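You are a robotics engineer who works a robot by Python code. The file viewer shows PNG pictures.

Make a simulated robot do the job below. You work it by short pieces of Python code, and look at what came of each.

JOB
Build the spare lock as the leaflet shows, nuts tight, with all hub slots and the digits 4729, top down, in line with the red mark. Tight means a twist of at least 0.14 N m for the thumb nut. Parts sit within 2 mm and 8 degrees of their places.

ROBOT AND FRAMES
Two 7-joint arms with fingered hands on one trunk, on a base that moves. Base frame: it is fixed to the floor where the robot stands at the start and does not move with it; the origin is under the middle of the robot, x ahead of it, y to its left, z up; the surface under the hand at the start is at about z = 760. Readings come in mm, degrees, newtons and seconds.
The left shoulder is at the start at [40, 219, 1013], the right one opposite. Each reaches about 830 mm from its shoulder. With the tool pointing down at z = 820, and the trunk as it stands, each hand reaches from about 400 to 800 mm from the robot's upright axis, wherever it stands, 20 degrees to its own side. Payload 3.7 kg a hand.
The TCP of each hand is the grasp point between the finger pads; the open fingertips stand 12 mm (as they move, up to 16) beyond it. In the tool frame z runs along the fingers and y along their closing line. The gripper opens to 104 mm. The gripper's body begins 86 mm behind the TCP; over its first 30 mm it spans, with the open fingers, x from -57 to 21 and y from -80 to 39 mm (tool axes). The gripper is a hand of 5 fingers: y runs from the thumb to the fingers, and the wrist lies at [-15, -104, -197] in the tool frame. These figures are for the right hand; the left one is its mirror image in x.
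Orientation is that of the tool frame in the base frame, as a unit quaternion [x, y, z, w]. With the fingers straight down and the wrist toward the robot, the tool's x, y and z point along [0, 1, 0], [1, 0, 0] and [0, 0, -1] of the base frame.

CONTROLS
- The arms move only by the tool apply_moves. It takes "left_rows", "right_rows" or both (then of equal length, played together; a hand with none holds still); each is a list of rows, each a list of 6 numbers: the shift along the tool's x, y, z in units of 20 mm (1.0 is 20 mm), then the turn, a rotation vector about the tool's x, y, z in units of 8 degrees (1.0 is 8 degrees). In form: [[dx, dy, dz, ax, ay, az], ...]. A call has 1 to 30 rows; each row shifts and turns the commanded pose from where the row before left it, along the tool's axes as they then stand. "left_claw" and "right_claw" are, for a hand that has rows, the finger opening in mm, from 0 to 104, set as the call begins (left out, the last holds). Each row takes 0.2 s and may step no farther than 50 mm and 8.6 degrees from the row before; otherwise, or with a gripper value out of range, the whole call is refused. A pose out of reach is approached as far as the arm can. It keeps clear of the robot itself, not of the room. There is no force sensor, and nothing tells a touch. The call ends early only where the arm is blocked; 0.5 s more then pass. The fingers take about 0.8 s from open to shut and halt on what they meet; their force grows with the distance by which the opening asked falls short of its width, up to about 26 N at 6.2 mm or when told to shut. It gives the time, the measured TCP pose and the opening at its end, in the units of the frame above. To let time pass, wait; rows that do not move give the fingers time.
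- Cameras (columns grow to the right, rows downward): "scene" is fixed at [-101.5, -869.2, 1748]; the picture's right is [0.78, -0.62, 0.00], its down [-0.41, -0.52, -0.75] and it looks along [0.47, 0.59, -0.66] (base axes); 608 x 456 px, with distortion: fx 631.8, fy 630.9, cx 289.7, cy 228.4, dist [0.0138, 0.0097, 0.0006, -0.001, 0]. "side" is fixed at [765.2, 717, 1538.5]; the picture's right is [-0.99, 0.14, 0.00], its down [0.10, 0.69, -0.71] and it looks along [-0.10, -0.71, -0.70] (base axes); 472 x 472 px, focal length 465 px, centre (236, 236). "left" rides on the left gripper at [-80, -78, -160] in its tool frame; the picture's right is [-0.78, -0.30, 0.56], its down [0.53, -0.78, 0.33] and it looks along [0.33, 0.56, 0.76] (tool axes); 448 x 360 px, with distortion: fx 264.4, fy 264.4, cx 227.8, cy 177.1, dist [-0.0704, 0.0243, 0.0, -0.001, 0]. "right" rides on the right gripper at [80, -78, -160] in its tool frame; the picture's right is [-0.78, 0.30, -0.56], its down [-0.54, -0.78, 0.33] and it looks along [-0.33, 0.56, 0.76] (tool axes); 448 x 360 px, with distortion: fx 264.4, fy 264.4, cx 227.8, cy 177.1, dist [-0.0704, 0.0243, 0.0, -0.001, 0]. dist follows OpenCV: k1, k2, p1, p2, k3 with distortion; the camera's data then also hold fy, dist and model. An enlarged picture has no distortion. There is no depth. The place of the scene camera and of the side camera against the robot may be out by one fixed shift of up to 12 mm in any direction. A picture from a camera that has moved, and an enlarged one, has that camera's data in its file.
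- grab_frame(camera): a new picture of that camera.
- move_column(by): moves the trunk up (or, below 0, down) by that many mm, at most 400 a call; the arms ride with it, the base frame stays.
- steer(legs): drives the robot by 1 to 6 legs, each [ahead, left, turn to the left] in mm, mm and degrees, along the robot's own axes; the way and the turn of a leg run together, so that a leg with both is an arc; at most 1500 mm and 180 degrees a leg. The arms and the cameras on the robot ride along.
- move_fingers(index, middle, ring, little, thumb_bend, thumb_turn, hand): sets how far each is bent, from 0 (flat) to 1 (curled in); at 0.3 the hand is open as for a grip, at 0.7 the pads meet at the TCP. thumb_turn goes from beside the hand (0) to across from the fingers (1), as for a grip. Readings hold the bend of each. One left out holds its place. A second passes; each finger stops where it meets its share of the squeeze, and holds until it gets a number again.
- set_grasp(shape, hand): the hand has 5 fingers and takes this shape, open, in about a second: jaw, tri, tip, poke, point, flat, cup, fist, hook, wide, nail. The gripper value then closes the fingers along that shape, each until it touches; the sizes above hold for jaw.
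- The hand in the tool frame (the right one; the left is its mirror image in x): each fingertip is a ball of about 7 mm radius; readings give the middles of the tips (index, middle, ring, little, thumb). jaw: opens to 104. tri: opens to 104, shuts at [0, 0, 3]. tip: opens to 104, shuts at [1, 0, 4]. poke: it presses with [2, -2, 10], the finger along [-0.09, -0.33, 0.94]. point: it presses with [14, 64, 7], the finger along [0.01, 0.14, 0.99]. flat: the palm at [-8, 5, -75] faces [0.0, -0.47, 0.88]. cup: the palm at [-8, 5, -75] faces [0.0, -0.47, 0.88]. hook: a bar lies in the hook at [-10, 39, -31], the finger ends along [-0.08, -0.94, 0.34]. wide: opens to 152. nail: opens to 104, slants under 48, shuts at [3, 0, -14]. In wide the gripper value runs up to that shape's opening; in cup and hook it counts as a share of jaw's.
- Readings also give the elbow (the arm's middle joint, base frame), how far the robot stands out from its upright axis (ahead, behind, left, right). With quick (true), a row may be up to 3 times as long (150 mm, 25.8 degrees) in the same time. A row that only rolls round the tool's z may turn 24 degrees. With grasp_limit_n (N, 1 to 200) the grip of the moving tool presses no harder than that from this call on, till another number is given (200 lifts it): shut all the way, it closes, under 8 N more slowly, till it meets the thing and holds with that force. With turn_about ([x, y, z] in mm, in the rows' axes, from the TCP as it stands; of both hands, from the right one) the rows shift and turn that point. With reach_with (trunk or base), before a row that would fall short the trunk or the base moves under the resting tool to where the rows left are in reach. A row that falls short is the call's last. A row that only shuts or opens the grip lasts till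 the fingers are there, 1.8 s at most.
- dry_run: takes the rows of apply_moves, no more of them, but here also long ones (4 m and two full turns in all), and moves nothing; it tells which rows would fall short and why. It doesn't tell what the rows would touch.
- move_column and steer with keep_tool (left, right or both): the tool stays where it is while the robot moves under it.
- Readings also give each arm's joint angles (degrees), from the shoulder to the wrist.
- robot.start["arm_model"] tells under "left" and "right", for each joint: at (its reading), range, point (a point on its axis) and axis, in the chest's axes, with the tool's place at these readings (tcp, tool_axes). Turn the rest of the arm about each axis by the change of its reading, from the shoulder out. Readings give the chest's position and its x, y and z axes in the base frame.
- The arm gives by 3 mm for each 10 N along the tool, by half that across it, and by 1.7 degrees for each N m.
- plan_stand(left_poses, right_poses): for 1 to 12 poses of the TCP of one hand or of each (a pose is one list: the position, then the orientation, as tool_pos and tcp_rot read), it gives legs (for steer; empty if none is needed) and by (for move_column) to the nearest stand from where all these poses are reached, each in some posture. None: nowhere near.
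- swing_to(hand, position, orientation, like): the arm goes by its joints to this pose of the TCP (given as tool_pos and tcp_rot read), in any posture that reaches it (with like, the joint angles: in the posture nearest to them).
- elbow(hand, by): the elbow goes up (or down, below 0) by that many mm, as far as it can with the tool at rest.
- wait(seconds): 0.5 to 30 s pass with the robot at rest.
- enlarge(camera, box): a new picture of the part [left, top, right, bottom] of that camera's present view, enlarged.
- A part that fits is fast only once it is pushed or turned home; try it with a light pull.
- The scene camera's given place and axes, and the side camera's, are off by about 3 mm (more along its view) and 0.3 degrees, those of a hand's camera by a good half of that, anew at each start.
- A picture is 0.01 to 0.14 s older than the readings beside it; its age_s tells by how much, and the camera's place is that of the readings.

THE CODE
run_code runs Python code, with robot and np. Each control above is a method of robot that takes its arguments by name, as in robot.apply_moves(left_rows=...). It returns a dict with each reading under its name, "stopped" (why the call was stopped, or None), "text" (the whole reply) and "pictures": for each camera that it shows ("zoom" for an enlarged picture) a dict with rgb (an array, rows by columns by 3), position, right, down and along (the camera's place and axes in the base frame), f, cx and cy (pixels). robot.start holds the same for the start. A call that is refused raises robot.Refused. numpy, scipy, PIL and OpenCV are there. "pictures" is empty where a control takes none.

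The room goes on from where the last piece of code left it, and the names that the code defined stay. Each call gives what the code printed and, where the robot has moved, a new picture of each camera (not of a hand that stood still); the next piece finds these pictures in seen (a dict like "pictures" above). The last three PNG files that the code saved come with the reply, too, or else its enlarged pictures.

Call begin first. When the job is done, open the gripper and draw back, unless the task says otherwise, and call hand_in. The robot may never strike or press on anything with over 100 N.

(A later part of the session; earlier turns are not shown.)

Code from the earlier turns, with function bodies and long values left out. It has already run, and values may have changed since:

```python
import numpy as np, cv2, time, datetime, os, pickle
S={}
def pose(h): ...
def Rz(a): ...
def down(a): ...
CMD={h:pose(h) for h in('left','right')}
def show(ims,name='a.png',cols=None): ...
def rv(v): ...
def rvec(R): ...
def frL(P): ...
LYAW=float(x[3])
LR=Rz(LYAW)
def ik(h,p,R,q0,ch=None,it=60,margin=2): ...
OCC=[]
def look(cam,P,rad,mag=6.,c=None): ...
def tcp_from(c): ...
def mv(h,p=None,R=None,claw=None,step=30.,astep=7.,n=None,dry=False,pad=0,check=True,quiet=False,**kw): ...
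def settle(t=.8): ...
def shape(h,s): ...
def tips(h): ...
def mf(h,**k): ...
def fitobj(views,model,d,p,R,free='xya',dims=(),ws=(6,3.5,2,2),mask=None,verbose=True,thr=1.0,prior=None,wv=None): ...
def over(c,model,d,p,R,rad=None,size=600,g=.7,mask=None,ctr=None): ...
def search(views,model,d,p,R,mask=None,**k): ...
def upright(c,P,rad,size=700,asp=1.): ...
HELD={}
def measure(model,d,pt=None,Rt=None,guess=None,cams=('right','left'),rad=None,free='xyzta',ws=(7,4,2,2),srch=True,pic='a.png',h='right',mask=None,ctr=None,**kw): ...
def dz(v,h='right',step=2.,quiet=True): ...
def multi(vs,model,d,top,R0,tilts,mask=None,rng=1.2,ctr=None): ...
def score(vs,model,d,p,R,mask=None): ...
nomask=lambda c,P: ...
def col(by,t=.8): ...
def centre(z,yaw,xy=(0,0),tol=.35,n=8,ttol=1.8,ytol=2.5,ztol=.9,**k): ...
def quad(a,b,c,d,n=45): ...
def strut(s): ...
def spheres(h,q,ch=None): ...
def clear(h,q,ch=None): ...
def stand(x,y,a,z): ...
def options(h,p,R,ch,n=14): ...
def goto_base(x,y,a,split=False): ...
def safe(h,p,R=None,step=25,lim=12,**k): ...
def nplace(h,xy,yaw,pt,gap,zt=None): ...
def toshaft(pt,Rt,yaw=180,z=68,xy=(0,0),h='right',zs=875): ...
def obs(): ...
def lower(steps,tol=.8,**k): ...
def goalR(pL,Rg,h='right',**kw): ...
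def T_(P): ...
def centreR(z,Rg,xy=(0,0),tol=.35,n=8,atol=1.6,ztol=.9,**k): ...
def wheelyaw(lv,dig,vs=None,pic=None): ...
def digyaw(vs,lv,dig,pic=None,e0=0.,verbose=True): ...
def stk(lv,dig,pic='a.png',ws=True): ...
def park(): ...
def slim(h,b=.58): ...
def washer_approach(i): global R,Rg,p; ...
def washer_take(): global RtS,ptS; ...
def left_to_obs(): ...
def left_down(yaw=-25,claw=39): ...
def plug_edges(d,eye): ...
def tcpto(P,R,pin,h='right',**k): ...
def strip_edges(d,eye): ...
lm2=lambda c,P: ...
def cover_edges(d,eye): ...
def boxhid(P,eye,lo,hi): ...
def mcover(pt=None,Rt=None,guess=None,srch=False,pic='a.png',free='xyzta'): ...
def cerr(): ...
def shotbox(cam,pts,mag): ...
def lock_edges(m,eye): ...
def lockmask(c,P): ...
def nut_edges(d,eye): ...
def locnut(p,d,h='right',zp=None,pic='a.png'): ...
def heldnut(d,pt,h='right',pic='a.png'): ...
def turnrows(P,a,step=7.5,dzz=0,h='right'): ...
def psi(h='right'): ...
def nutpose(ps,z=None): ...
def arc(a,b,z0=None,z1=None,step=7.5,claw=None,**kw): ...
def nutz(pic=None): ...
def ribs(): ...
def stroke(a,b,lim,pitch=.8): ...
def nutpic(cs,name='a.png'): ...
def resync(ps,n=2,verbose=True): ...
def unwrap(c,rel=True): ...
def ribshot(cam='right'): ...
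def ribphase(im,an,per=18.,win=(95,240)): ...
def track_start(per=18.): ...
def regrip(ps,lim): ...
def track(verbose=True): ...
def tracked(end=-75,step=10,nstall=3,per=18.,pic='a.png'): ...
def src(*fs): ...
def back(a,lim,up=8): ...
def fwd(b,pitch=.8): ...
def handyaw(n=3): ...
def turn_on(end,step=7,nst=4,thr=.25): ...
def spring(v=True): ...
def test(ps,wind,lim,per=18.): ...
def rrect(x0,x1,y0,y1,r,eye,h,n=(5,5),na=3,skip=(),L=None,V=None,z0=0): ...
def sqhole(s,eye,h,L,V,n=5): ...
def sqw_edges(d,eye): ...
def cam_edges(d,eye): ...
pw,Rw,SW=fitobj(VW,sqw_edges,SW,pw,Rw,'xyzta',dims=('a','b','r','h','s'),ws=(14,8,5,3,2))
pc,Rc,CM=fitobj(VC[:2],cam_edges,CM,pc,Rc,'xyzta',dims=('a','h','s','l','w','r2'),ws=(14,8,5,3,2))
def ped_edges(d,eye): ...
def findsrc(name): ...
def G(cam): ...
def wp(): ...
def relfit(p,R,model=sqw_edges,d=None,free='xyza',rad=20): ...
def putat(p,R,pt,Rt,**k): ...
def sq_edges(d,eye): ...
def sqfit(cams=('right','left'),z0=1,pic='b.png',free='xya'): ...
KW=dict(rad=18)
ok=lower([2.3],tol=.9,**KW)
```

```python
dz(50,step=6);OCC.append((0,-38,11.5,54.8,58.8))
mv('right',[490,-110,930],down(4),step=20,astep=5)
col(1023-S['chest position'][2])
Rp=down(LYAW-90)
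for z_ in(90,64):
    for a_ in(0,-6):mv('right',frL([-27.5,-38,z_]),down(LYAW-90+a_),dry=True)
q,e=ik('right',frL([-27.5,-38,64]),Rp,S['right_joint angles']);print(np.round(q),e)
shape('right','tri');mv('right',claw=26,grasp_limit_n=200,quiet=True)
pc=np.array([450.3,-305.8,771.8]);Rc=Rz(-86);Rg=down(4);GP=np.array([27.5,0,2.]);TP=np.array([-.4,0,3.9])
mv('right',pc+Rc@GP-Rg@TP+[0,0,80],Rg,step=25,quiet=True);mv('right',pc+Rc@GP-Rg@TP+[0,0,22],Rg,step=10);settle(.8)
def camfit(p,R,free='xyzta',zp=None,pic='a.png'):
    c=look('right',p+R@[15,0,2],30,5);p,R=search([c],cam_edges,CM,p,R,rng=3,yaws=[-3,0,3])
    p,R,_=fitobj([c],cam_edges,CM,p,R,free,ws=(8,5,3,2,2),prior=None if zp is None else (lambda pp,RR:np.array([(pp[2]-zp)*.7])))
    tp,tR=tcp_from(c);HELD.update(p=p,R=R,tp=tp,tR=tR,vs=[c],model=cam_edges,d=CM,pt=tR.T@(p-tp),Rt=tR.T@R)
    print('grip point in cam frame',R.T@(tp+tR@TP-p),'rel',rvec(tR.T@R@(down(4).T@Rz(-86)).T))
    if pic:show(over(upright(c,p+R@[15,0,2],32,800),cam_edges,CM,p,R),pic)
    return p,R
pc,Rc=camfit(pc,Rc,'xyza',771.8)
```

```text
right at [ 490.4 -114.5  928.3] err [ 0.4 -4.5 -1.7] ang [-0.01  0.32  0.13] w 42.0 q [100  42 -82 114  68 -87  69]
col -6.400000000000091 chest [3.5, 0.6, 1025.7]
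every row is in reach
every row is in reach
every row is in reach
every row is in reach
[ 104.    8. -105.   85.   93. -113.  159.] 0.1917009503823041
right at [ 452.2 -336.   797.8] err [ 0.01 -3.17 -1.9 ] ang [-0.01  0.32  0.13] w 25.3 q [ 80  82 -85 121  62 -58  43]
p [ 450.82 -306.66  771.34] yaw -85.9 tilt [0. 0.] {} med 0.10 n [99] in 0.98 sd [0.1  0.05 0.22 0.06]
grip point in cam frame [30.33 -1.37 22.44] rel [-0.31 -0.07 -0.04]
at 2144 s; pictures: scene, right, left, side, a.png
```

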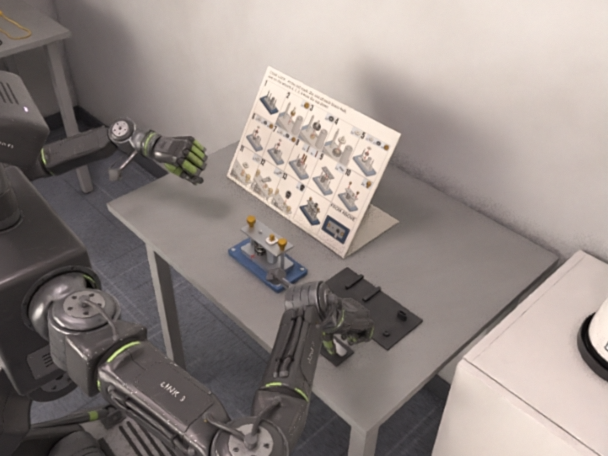

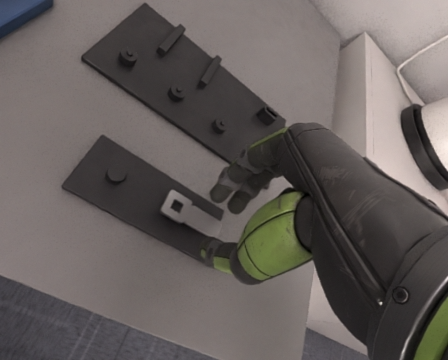

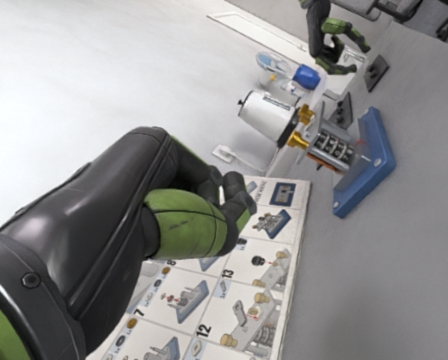

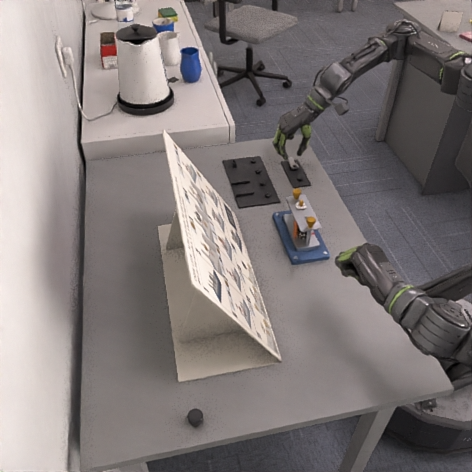

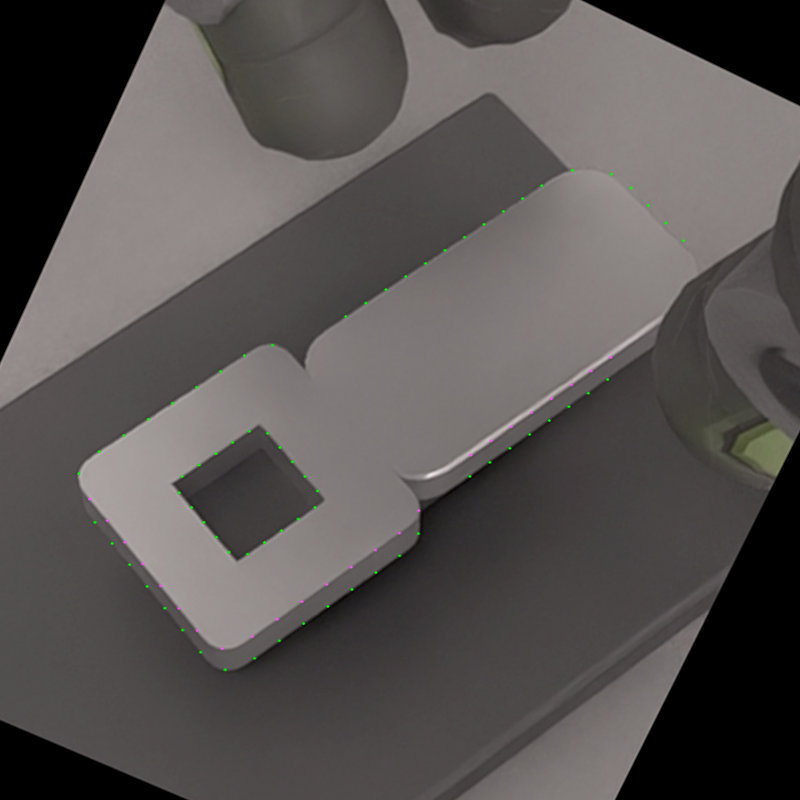

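```python
GP=np.array([27.,0,2.])
tcpto(pc+Rc@GP+[0,0,7],Rg,TP,step=5,quiet=True);settle(.8);pc,Rc=camfit(pc,Rc,'xyza',771.8,None)
tcpto(pc+Rc@GP,Rg,TP,step=3,quiet=True);settle(.8);pc,Rc=camfit(pc,Rc,'xyza',771.8);print(S['right_fingertips'])
```

```text
p [ 450.48 -306.69  771.78] yaw -85.9 tilt [0. 0.] {} med 0.12 n [106] in 0.99 sd [0.09 0.05 0.18 0.05]
grip point in cam frame [26.78 -0.03  8.97] rel [-0.37 -0.1  -0.02]
p [ 450.75 -306.2   772.47] yaw -85.9 tilt [0. 0.] {} med 0.12 n [106] in 0.99 sd [0.09 0.05 0.19 0.05]
grip point in cam frame [27.66  1.08  2.52] rel [-0.43 -0.1  -0.03]
[[9.2, 19.4, 3.9], [-9.1, 19.6, 4.1], [-24.9, -7.0, -54.8], [-36.2, -8.3, -62.0], [-0.1, -21.2, 3.4]]
at 2147 s; pictures: scene, right, side, a.png
```

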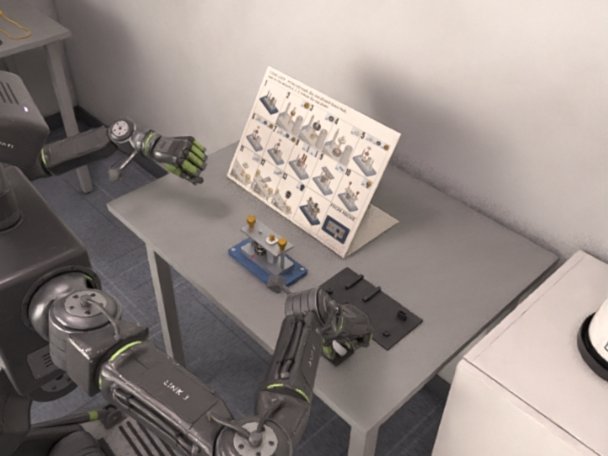

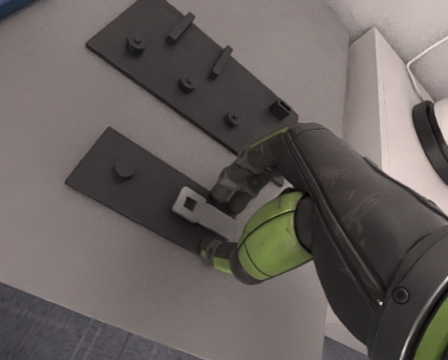

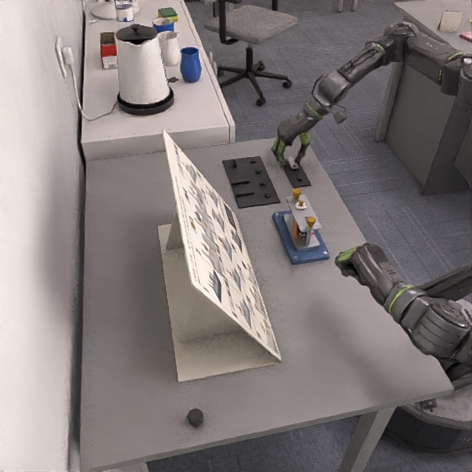

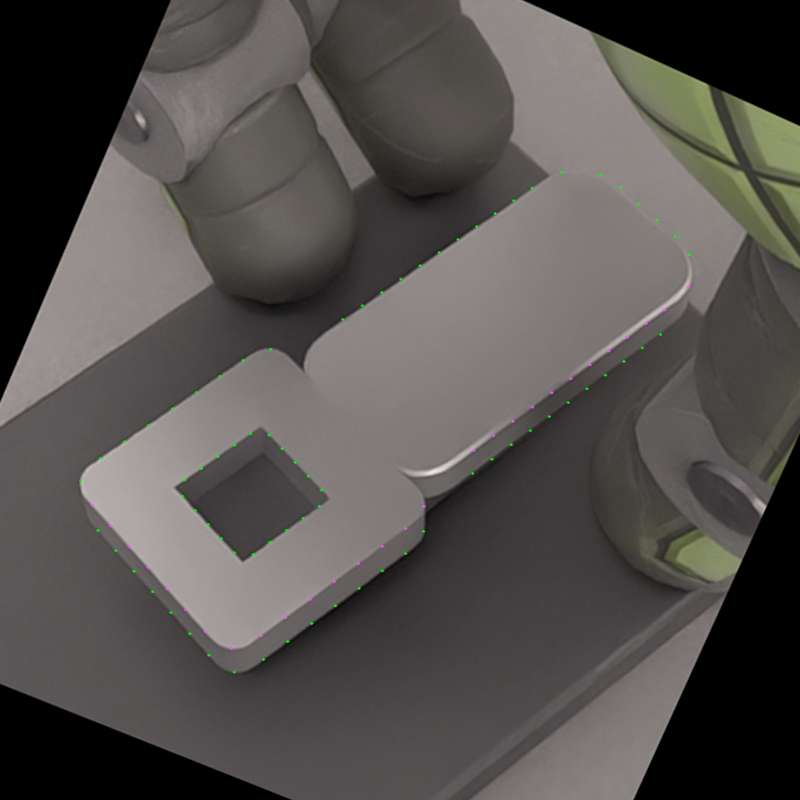

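```python
tcpto(pc+Rc@[26.6,.6,1.8],Rg,TP,step=3,quiet=True);settle(.8);pc,Rc=camfit(pc,Rc,'xyza',771.8,None)
e=Rc.T@(HELD['tp']+HELD['tR']@TP-pc);assert 1.0<e[2]<2.7 and e[0]<28.3
mv('right',claw=0,grasp_limit_n=10,quiet=True);settle(1.2);print(S['right_fingertips'],S['right_width'])
col(14);tp,tR=pose('right')
pc2,Rc2=camfit(tp+tR@HELD['pt'],tR@HELD['Rt']);print(S['right_fingertips'],S['right_width'])
```

```text
p [ 450.06 -306.77  772.75] yaw -85.9 tilt [0. 0.] {} med 0.14 n [101] in 1.00 sd [0.1  0.05 0.2  0.05]
grip point in cam frame [26.95  0.55  1.87] rel [-0.36 -0.06 -0.03]
[[8.7, 12.1, 3.6], [-8.3, 12.8, 2.7], [-24.8, -6.1, -63.9], [-37.4, -6.1, -70.0], [-0.5, -13.5, 3.0]] 11.5
col 14 chest [4.2, 2.5, 1036.8]
p [ 447.86 -306.21  785.55] yaw -83.0 tilt [0.9 1.9] {} med 0.07 n [77] in 0.96 sd [0.14 0.07 0.27 0.27 0.28 0.15]
grip point in cam frame [27.23  0.74  1.39] rel [ 0.77 -1.83 -2.91]
[[8.7, 12.1, 3.6], [-8.3, 12.8, 2.7], [-24.4, -4.0, -64.9], [-36.6, -4.7, -70.4], [-0.5, -13.5, 3.0]] 11.5
at 2153 s; pictures: scene, right, left, side, a.png
```

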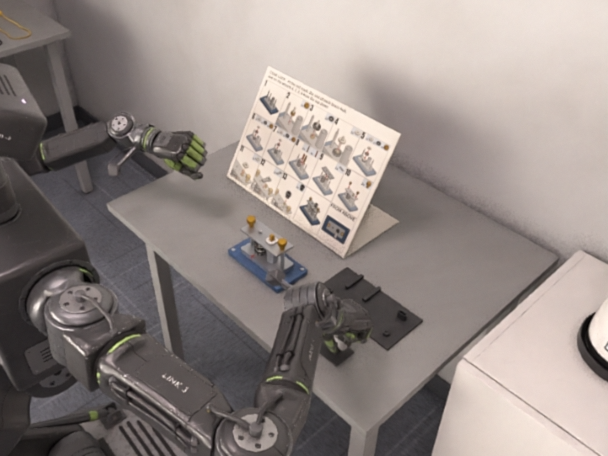

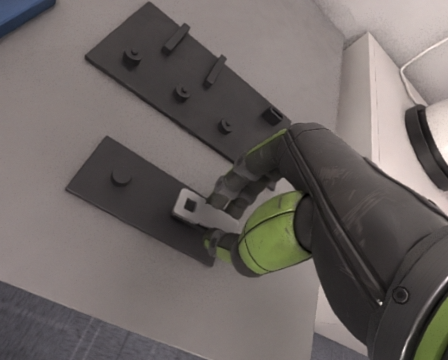

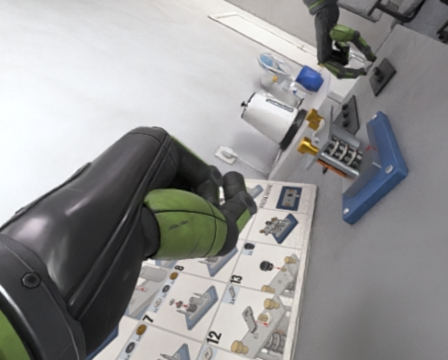

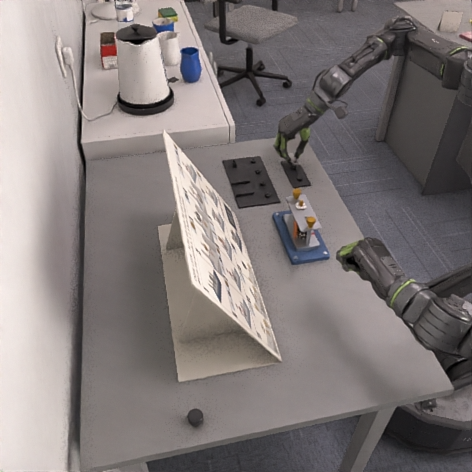

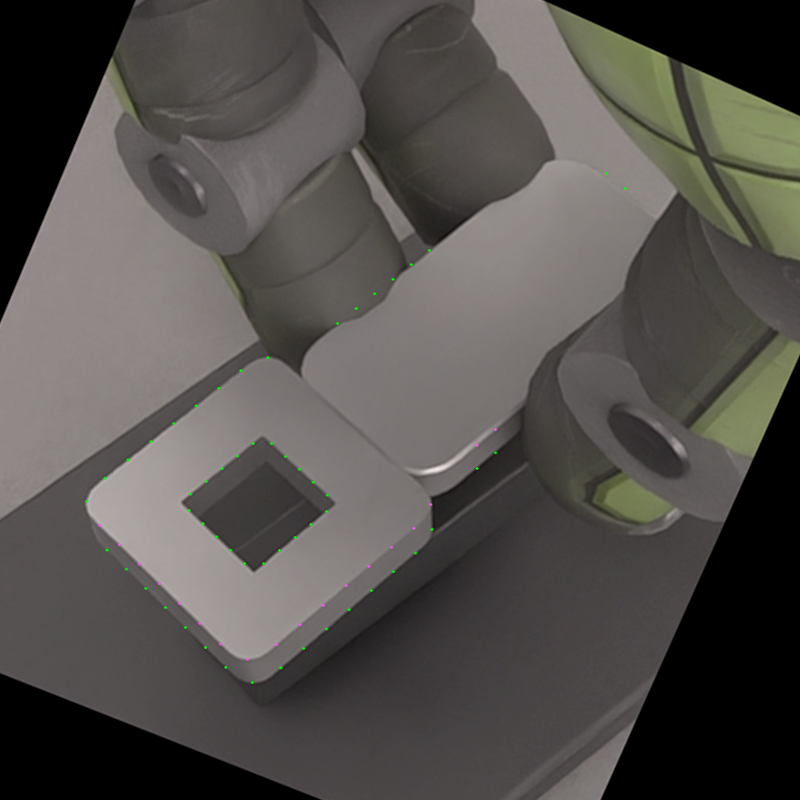

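```python
ptC,RtC=HELD['pt'].copy(),HELD['Rt'].copy();print(ptC)
mv('right',CMD['right'][0]*[1,1,0]+[0,0,905],step=15,quiet=True)
putat(frL([0,-38,112]),LR@Rz(180),ptC,RtC,step=15,astep=5)
putat(frL([0,-38,85]),LR@Rz(180),ptC,RtC,step=5);settle(1)
KC=dict(rad=20,ctr=[5,0,2])
measure(cam_edges,CM,ptC,RtC,**KC);print(S['chest position'])
```

```text
[26.69 -2.14  6.14]
right at [470.9 -71.9 898.9] err [ 0.06 -4.16 -1.83] ang [0.01 0.25 0.21] w 9.2 q [ 118    5 -116   85  106 -106  158]
right at [470.1 -71.7 872.8] err [-0.74 -3.96 -0.93] ang [0.01 0.25 0.21] w 8.1 q [ 115    5 -117   86  104 -104  160]
LOCK pos [ -0.85 -43.1   83.12] yaw 179.4 tilt [1.2  0.25] | tool [26.91 -1.75  7.12] | tcp-cmd [-0.68 -4.86 -0.71]
[4.4, 3.0, 1038.2]
at 2162 s; pictures: scene, right, side, a.png
```

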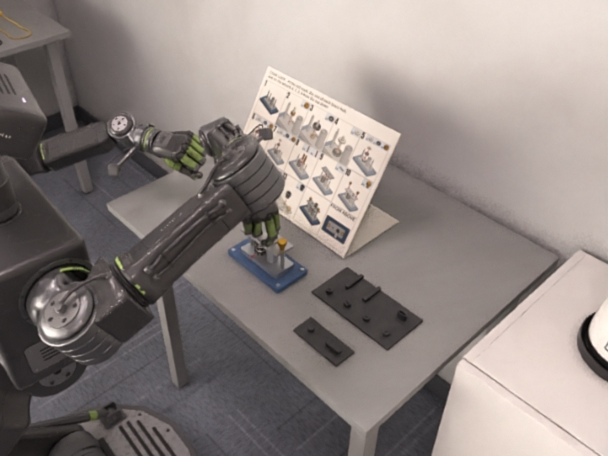

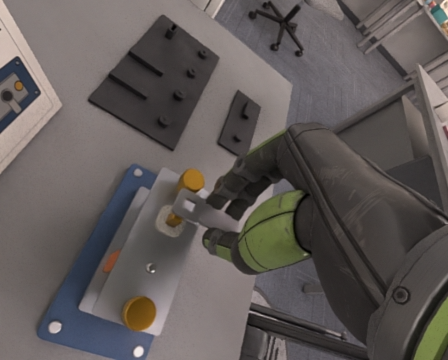

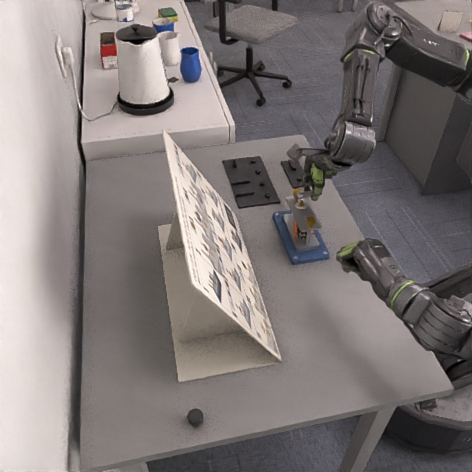

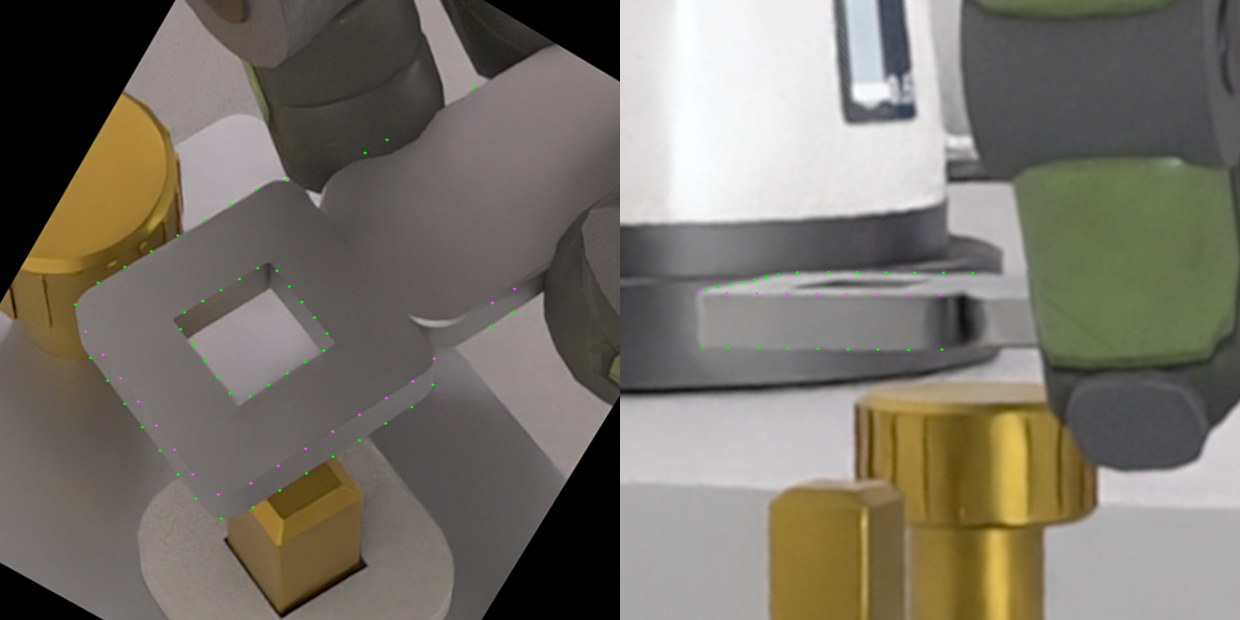

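```python
print(centre(77,179.5,xy=(0,-38.1),tol=.6,ttol=1.2,ytol=1.2,**KC))
sqp,sqy=sqfit(z0=6,free='xyza')
print(centre(73.6,179.5,xy=(-.1,-38.1),tol=.33,ttol=1.2,ytol=1.2,n=10,**KC))
```

```text
LOCK pos [  0.   -36.84  77.71] yaw 181.4 tilt [-0.62 -0.52] | tool [26.61 -2.29  6.85] | tcp-cmd [-0.45 -4.07 -0.23]
LOCK pos [  0.23 -37.88  76.47] yaw 179.2 tilt [-0.21 -0.1 ] | tool [26.56 -2.23  6.94] | tcp-cmd [-0.19 -4.13 -0.78]
True
p [497.26 -64.5  782.44] yaw -178.1 tilt [0. 0.] {} med 0.29 n [10, 21] in 0.74 sd [0.05 0.05 0.08 0.65]
plug [ -0.36 -37.39  72.31] yaw 177.6732112799899
LOCK pos [ -0.04 -37.47  74.86] yaw 179.2 tilt [-1.68 -0.07] | tool [26.72 -2.73  5.84] | tcp-cmd [-0.41 -4.09 -0.62]
LOCK pos [ -0.62 -38.82  73.05] yaw 178.0 tilt [1.16 0.47] | tool [27.09 -2.1   5.8 ] | tcp-cmd [-1.24 -4.59 -1.26]
LOCK pos [ -0.64 -37.51  73.79] yaw 180.8 tilt [ 0.01 -0.33] | tool [26.55 -2.44  5.98] | tcp-cmd [-1.11 -4.06 -0.77]
LOCK pos [ -0.07 -37.83  73.49] yaw 179.6 tilt [-0.2  -0.01] | tool [26.53 -2.42  6.  ] | tcp-cmd [-0.88 -3.96 -0.89]
True
at 2171 s; pictures: scene, right, side, b.png, a.png
```

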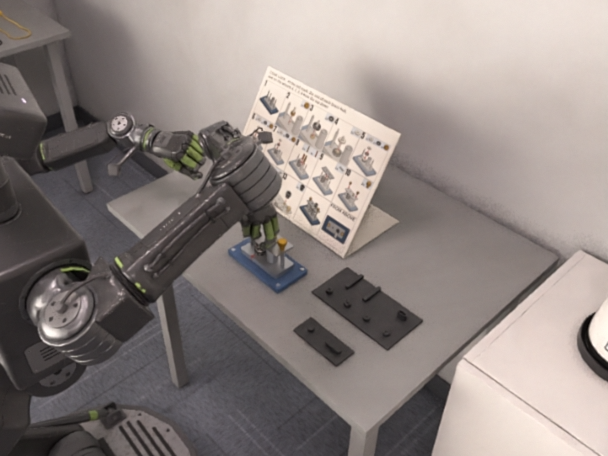

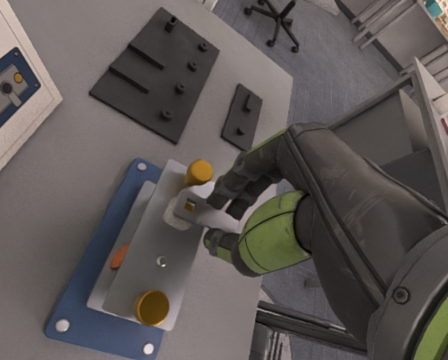

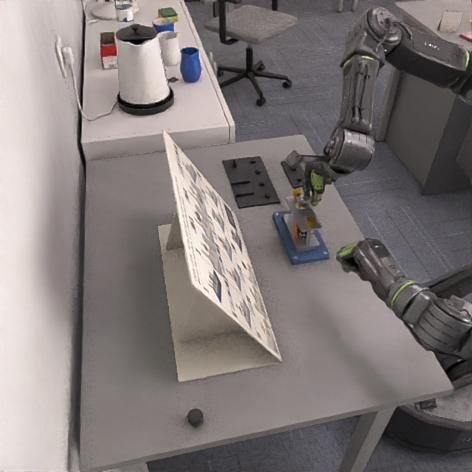

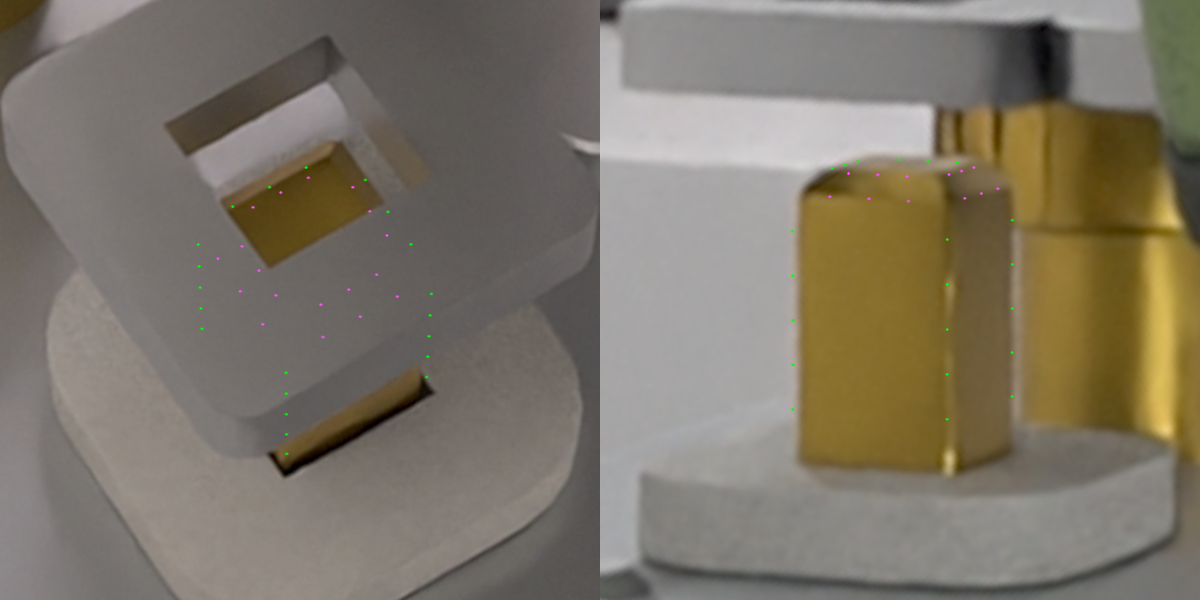

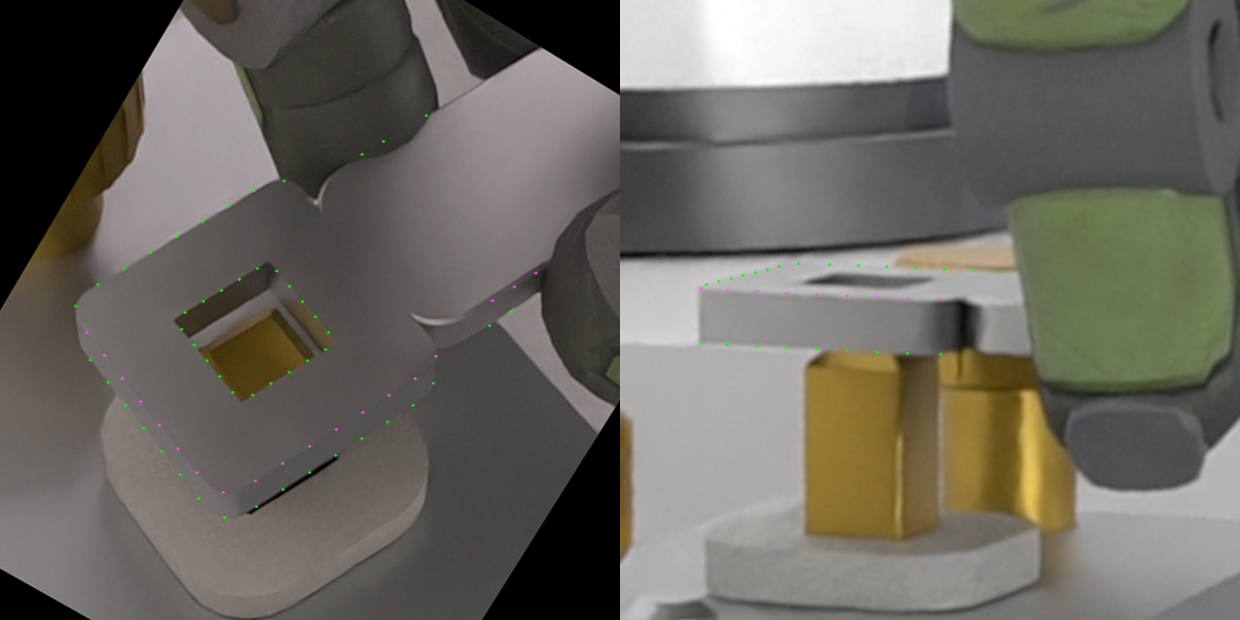

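```python
ok=lower([1.8,1.6,2.,2.5],tol=1.,**KC);print(ok,S['right_fingertips'])
```

```text
col -1.8 chest [5.5, 3.9, 1036.9]
LOCK pos [  0.26 -38.1   71.87] yaw 178.7 tilt [-0.27  0.33] | tool [26.83 -1.88  6.12] | tcp-cmd [-0.84 -3.63 -0.61]
col -1.6 chest [5.5, 3.9, 1036.9]
LOCK pos [  0.24 -38.53  69.82] yaw 178.8 tilt [-0.12  0.22] | tool [26.8  -1.87  6.31] | tcp-cmd [-0.79 -4.06 -0.87]
col -2.0 chest [3.5, 2.0, 1032.3]
LOCK pos [  0.11 -37.41  68.86] yaw 180.1 tilt [-0.7  0.4] | tool [26.43 -2.84  5.71] | tcp-cmd [-0.61 -3.93 -0.39]
SHIFTED [-0.37 -0.97 -0.6 ] 1.4495593909564886
False [[9.1, 11.3, 3.9], [-8.6, 12.4, 3.8], [-24.4, -4.0, -64.9], [-36.6, -4.7, -70.4], [-0.6, -13.8, 3.0]]
at 2176 s; pictures: scene, right, left, side, a.png
```

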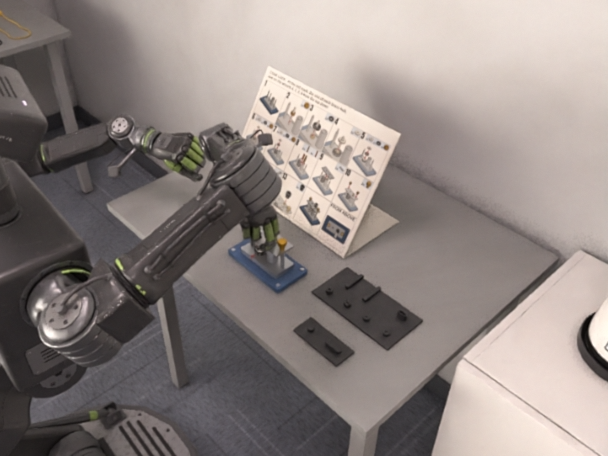

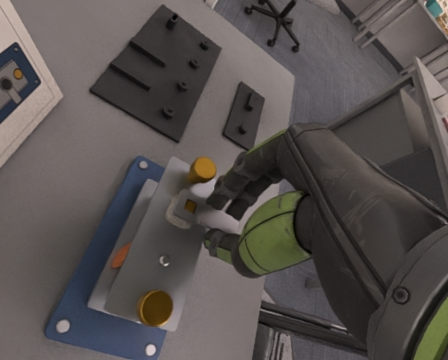

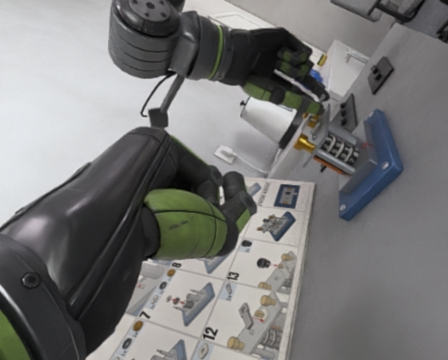

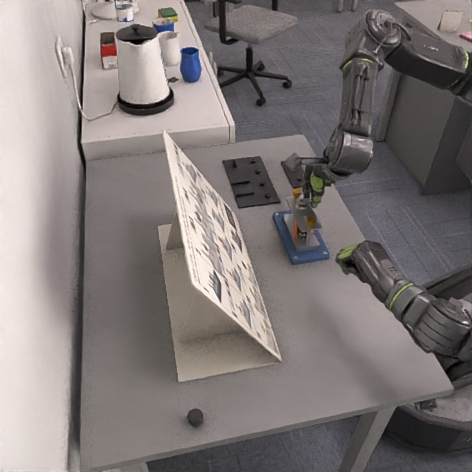

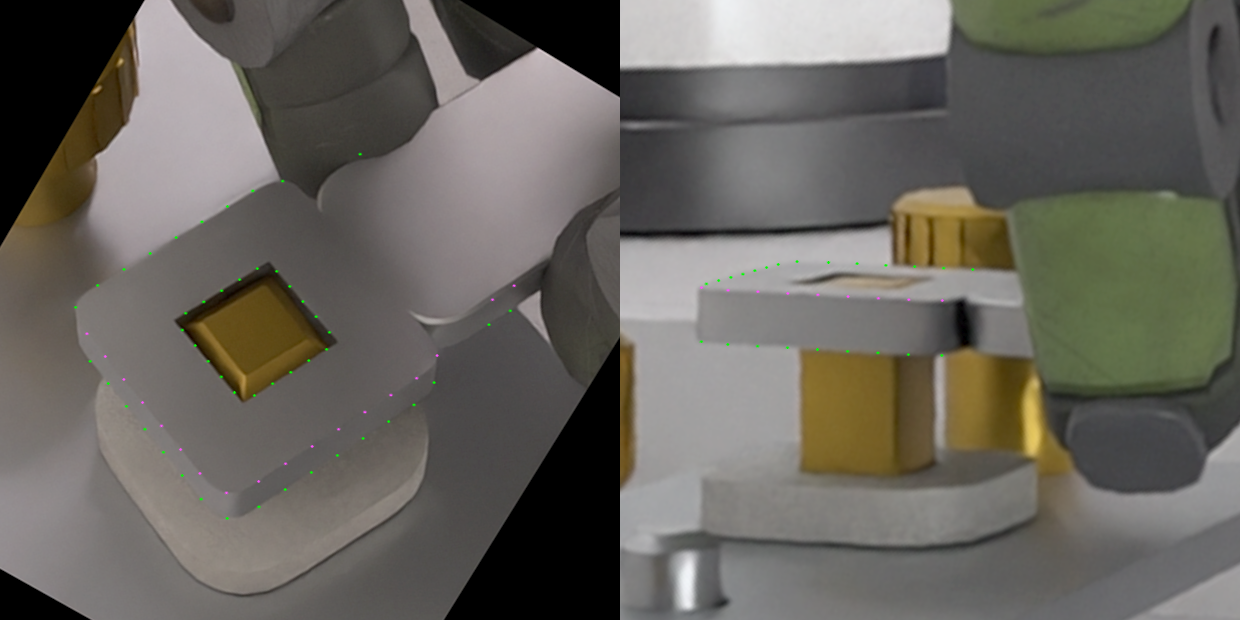

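```python
ok=lower([2.5,2.5,2.],tol=1.6,**KC);print(ok,S['right_fingertips'])
```

```text
col -2.5 chest [4.0, 4.0, 1028.8]
LOCK pos [ -0.09 -37.85  66.2 ] yaw 179.2 tilt [-0.67 -0.16] | tool [26.52 -2.33  5.63] | tcp-cmd [-0.87 -3.89 -0.66]
col -2.5 chest [4.0, 4.0, 1028.8]
LOCK pos [ -0.26 -38.45  63.83] yaw 179.1 tilt [-0.63 -0.09] | tool [26.58 -2.3   5.58] | tcp-cmd [-1.06 -4.47 -0.58]
col -2.0 chest [4.4, 3.8, 1025.1]
LOCK pos [ -0.04 -38.13  62.96] yaw 179.6 tilt [-1.52 -0.51] | tool [26.51 -2.06  5.67] | tcp-cmd [-0.81 -3.89  0.61]
True [[9.3, 11.6, 4.3], [-8.6, 12.4, 3.8], [-24.4, -4.0, -64.9], [-36.6, -4.7, -70.4], [-0.1, -14.2, 2.4]]
at 2181 s; pictures: scene, right, left, side, a.png
```

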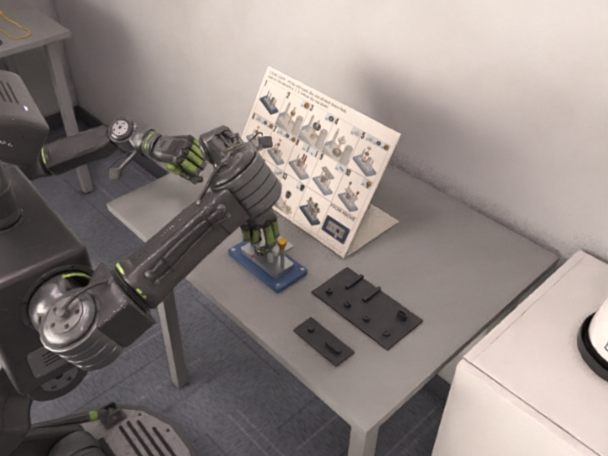

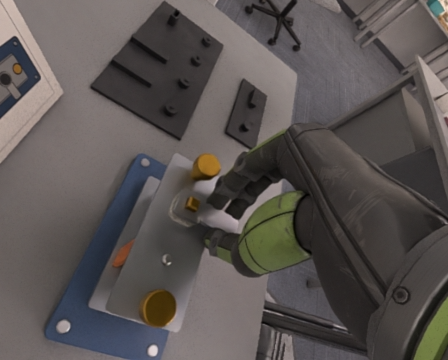

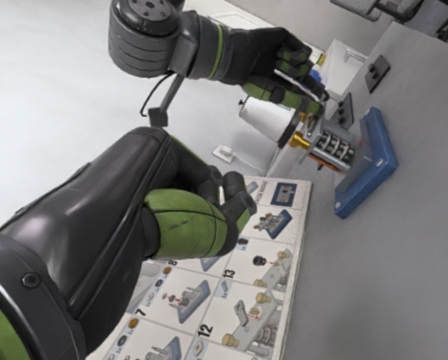

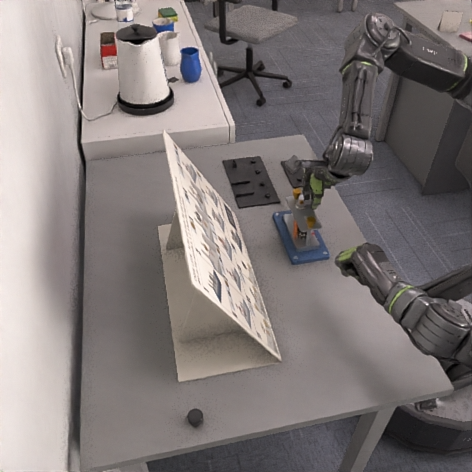

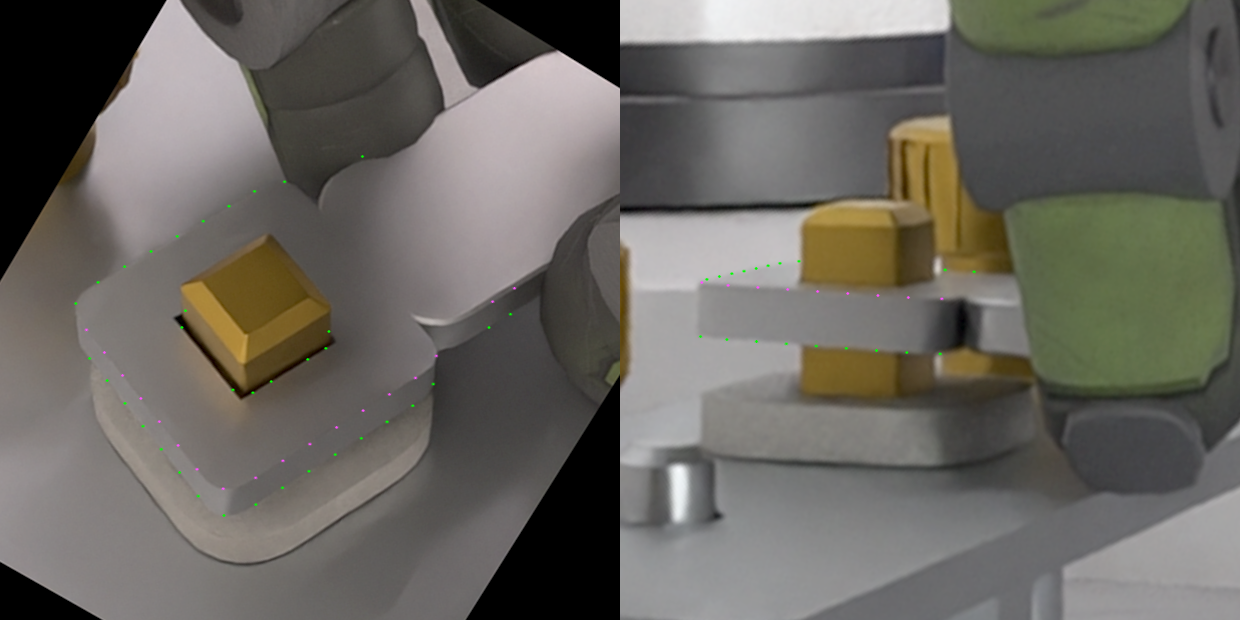

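```python
col(.8);mv('right',claw=21,grasp_limit_n=200,quiet=True);settle(1.2);print(S['right_fingertips'])
col(22)
measure(cam_edges,CM,guess=(frL([0,-38.1,59.5]),LR@Rz(179.5)),rad=28,ctr=[14,0,2],ws=(12,7,4,2,2))
```

```text
col 0.8 chest [4.4, 3.8, 1025.1]
[[9.6, 15.8, 4.2], [-8.5, 16.8, 4.3], [-24.2, -4.0, -66.3], [-36.6, -4.7, -70.4], [-0.1, -19.0, 3.3]]
col 22 chest [3.0, 4.2, 1044.8]
LOCK pos [ -0.88 -39.01  58.5 ] yaw 176.2 tilt [-0.32 -2.31] | tool [25.24 -1.4  31.33] | tcp-cmd [-1.02 -3.63 -0.92]
at 2186 s; pictures: scene, right, left, side, a.png
```

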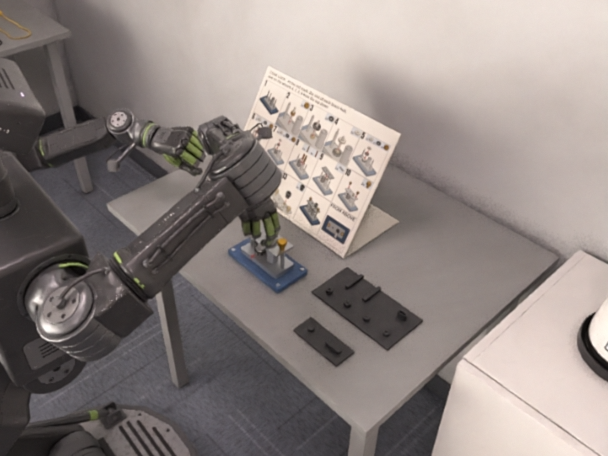

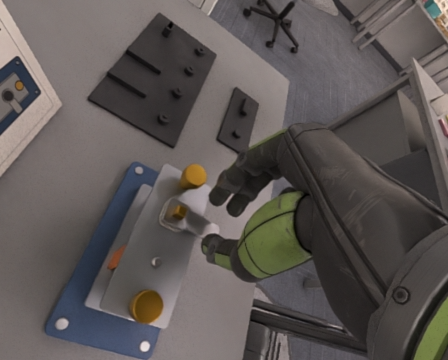

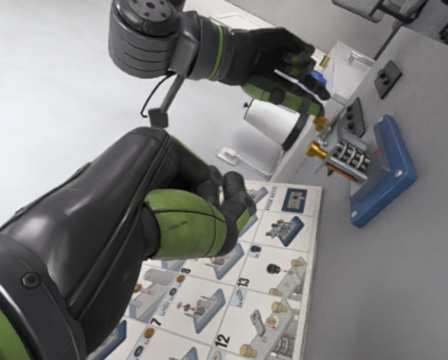

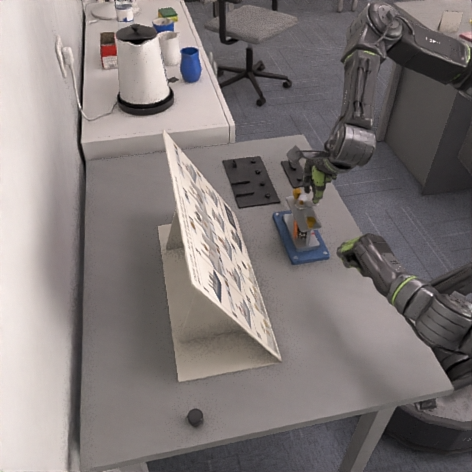

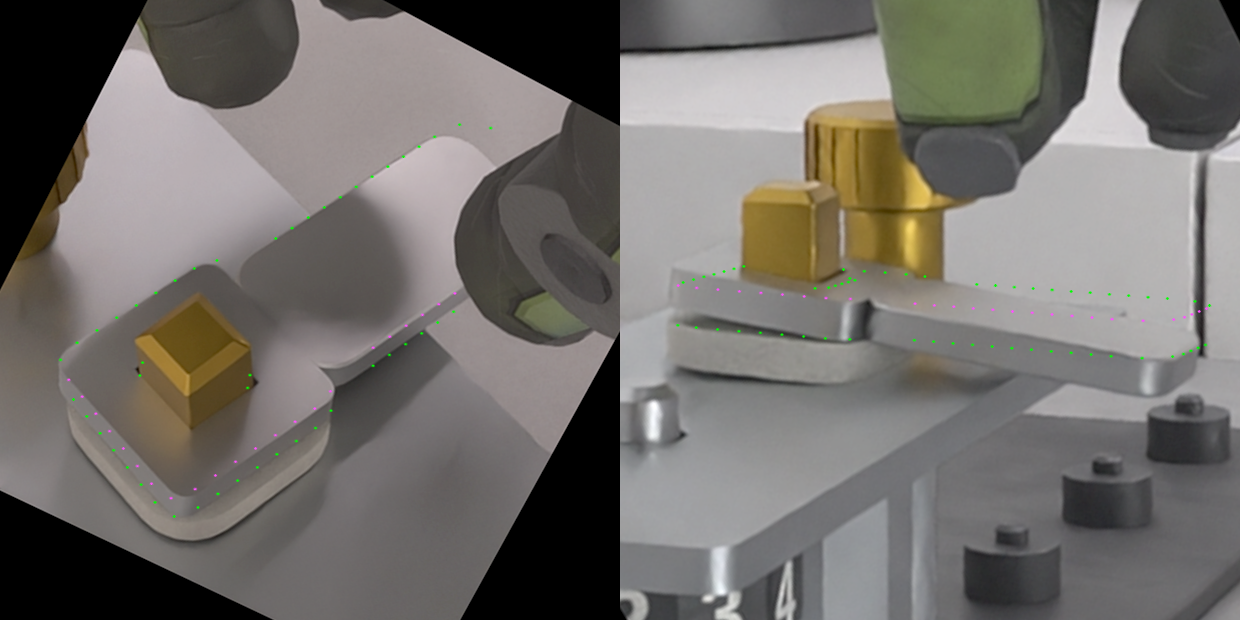

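```python
measure(cam_edges,CM,guess=(frL([-.3,-38.1,60.]),LR@rv([0,-7,0])@Rz(179.5)),rad=28,ctr=[14,0,2],ws=(7,4,2,2))
```

```text
LOCK pos [ -0.09 -38.33  59.9 ] yaw 180.4 tilt [-7.99  0.22] | tool [26.05 -2.1  29.91] | tcp-cmd [-1.05 -3.63 -0.96]
at 2186 s; pictures: a.png
```

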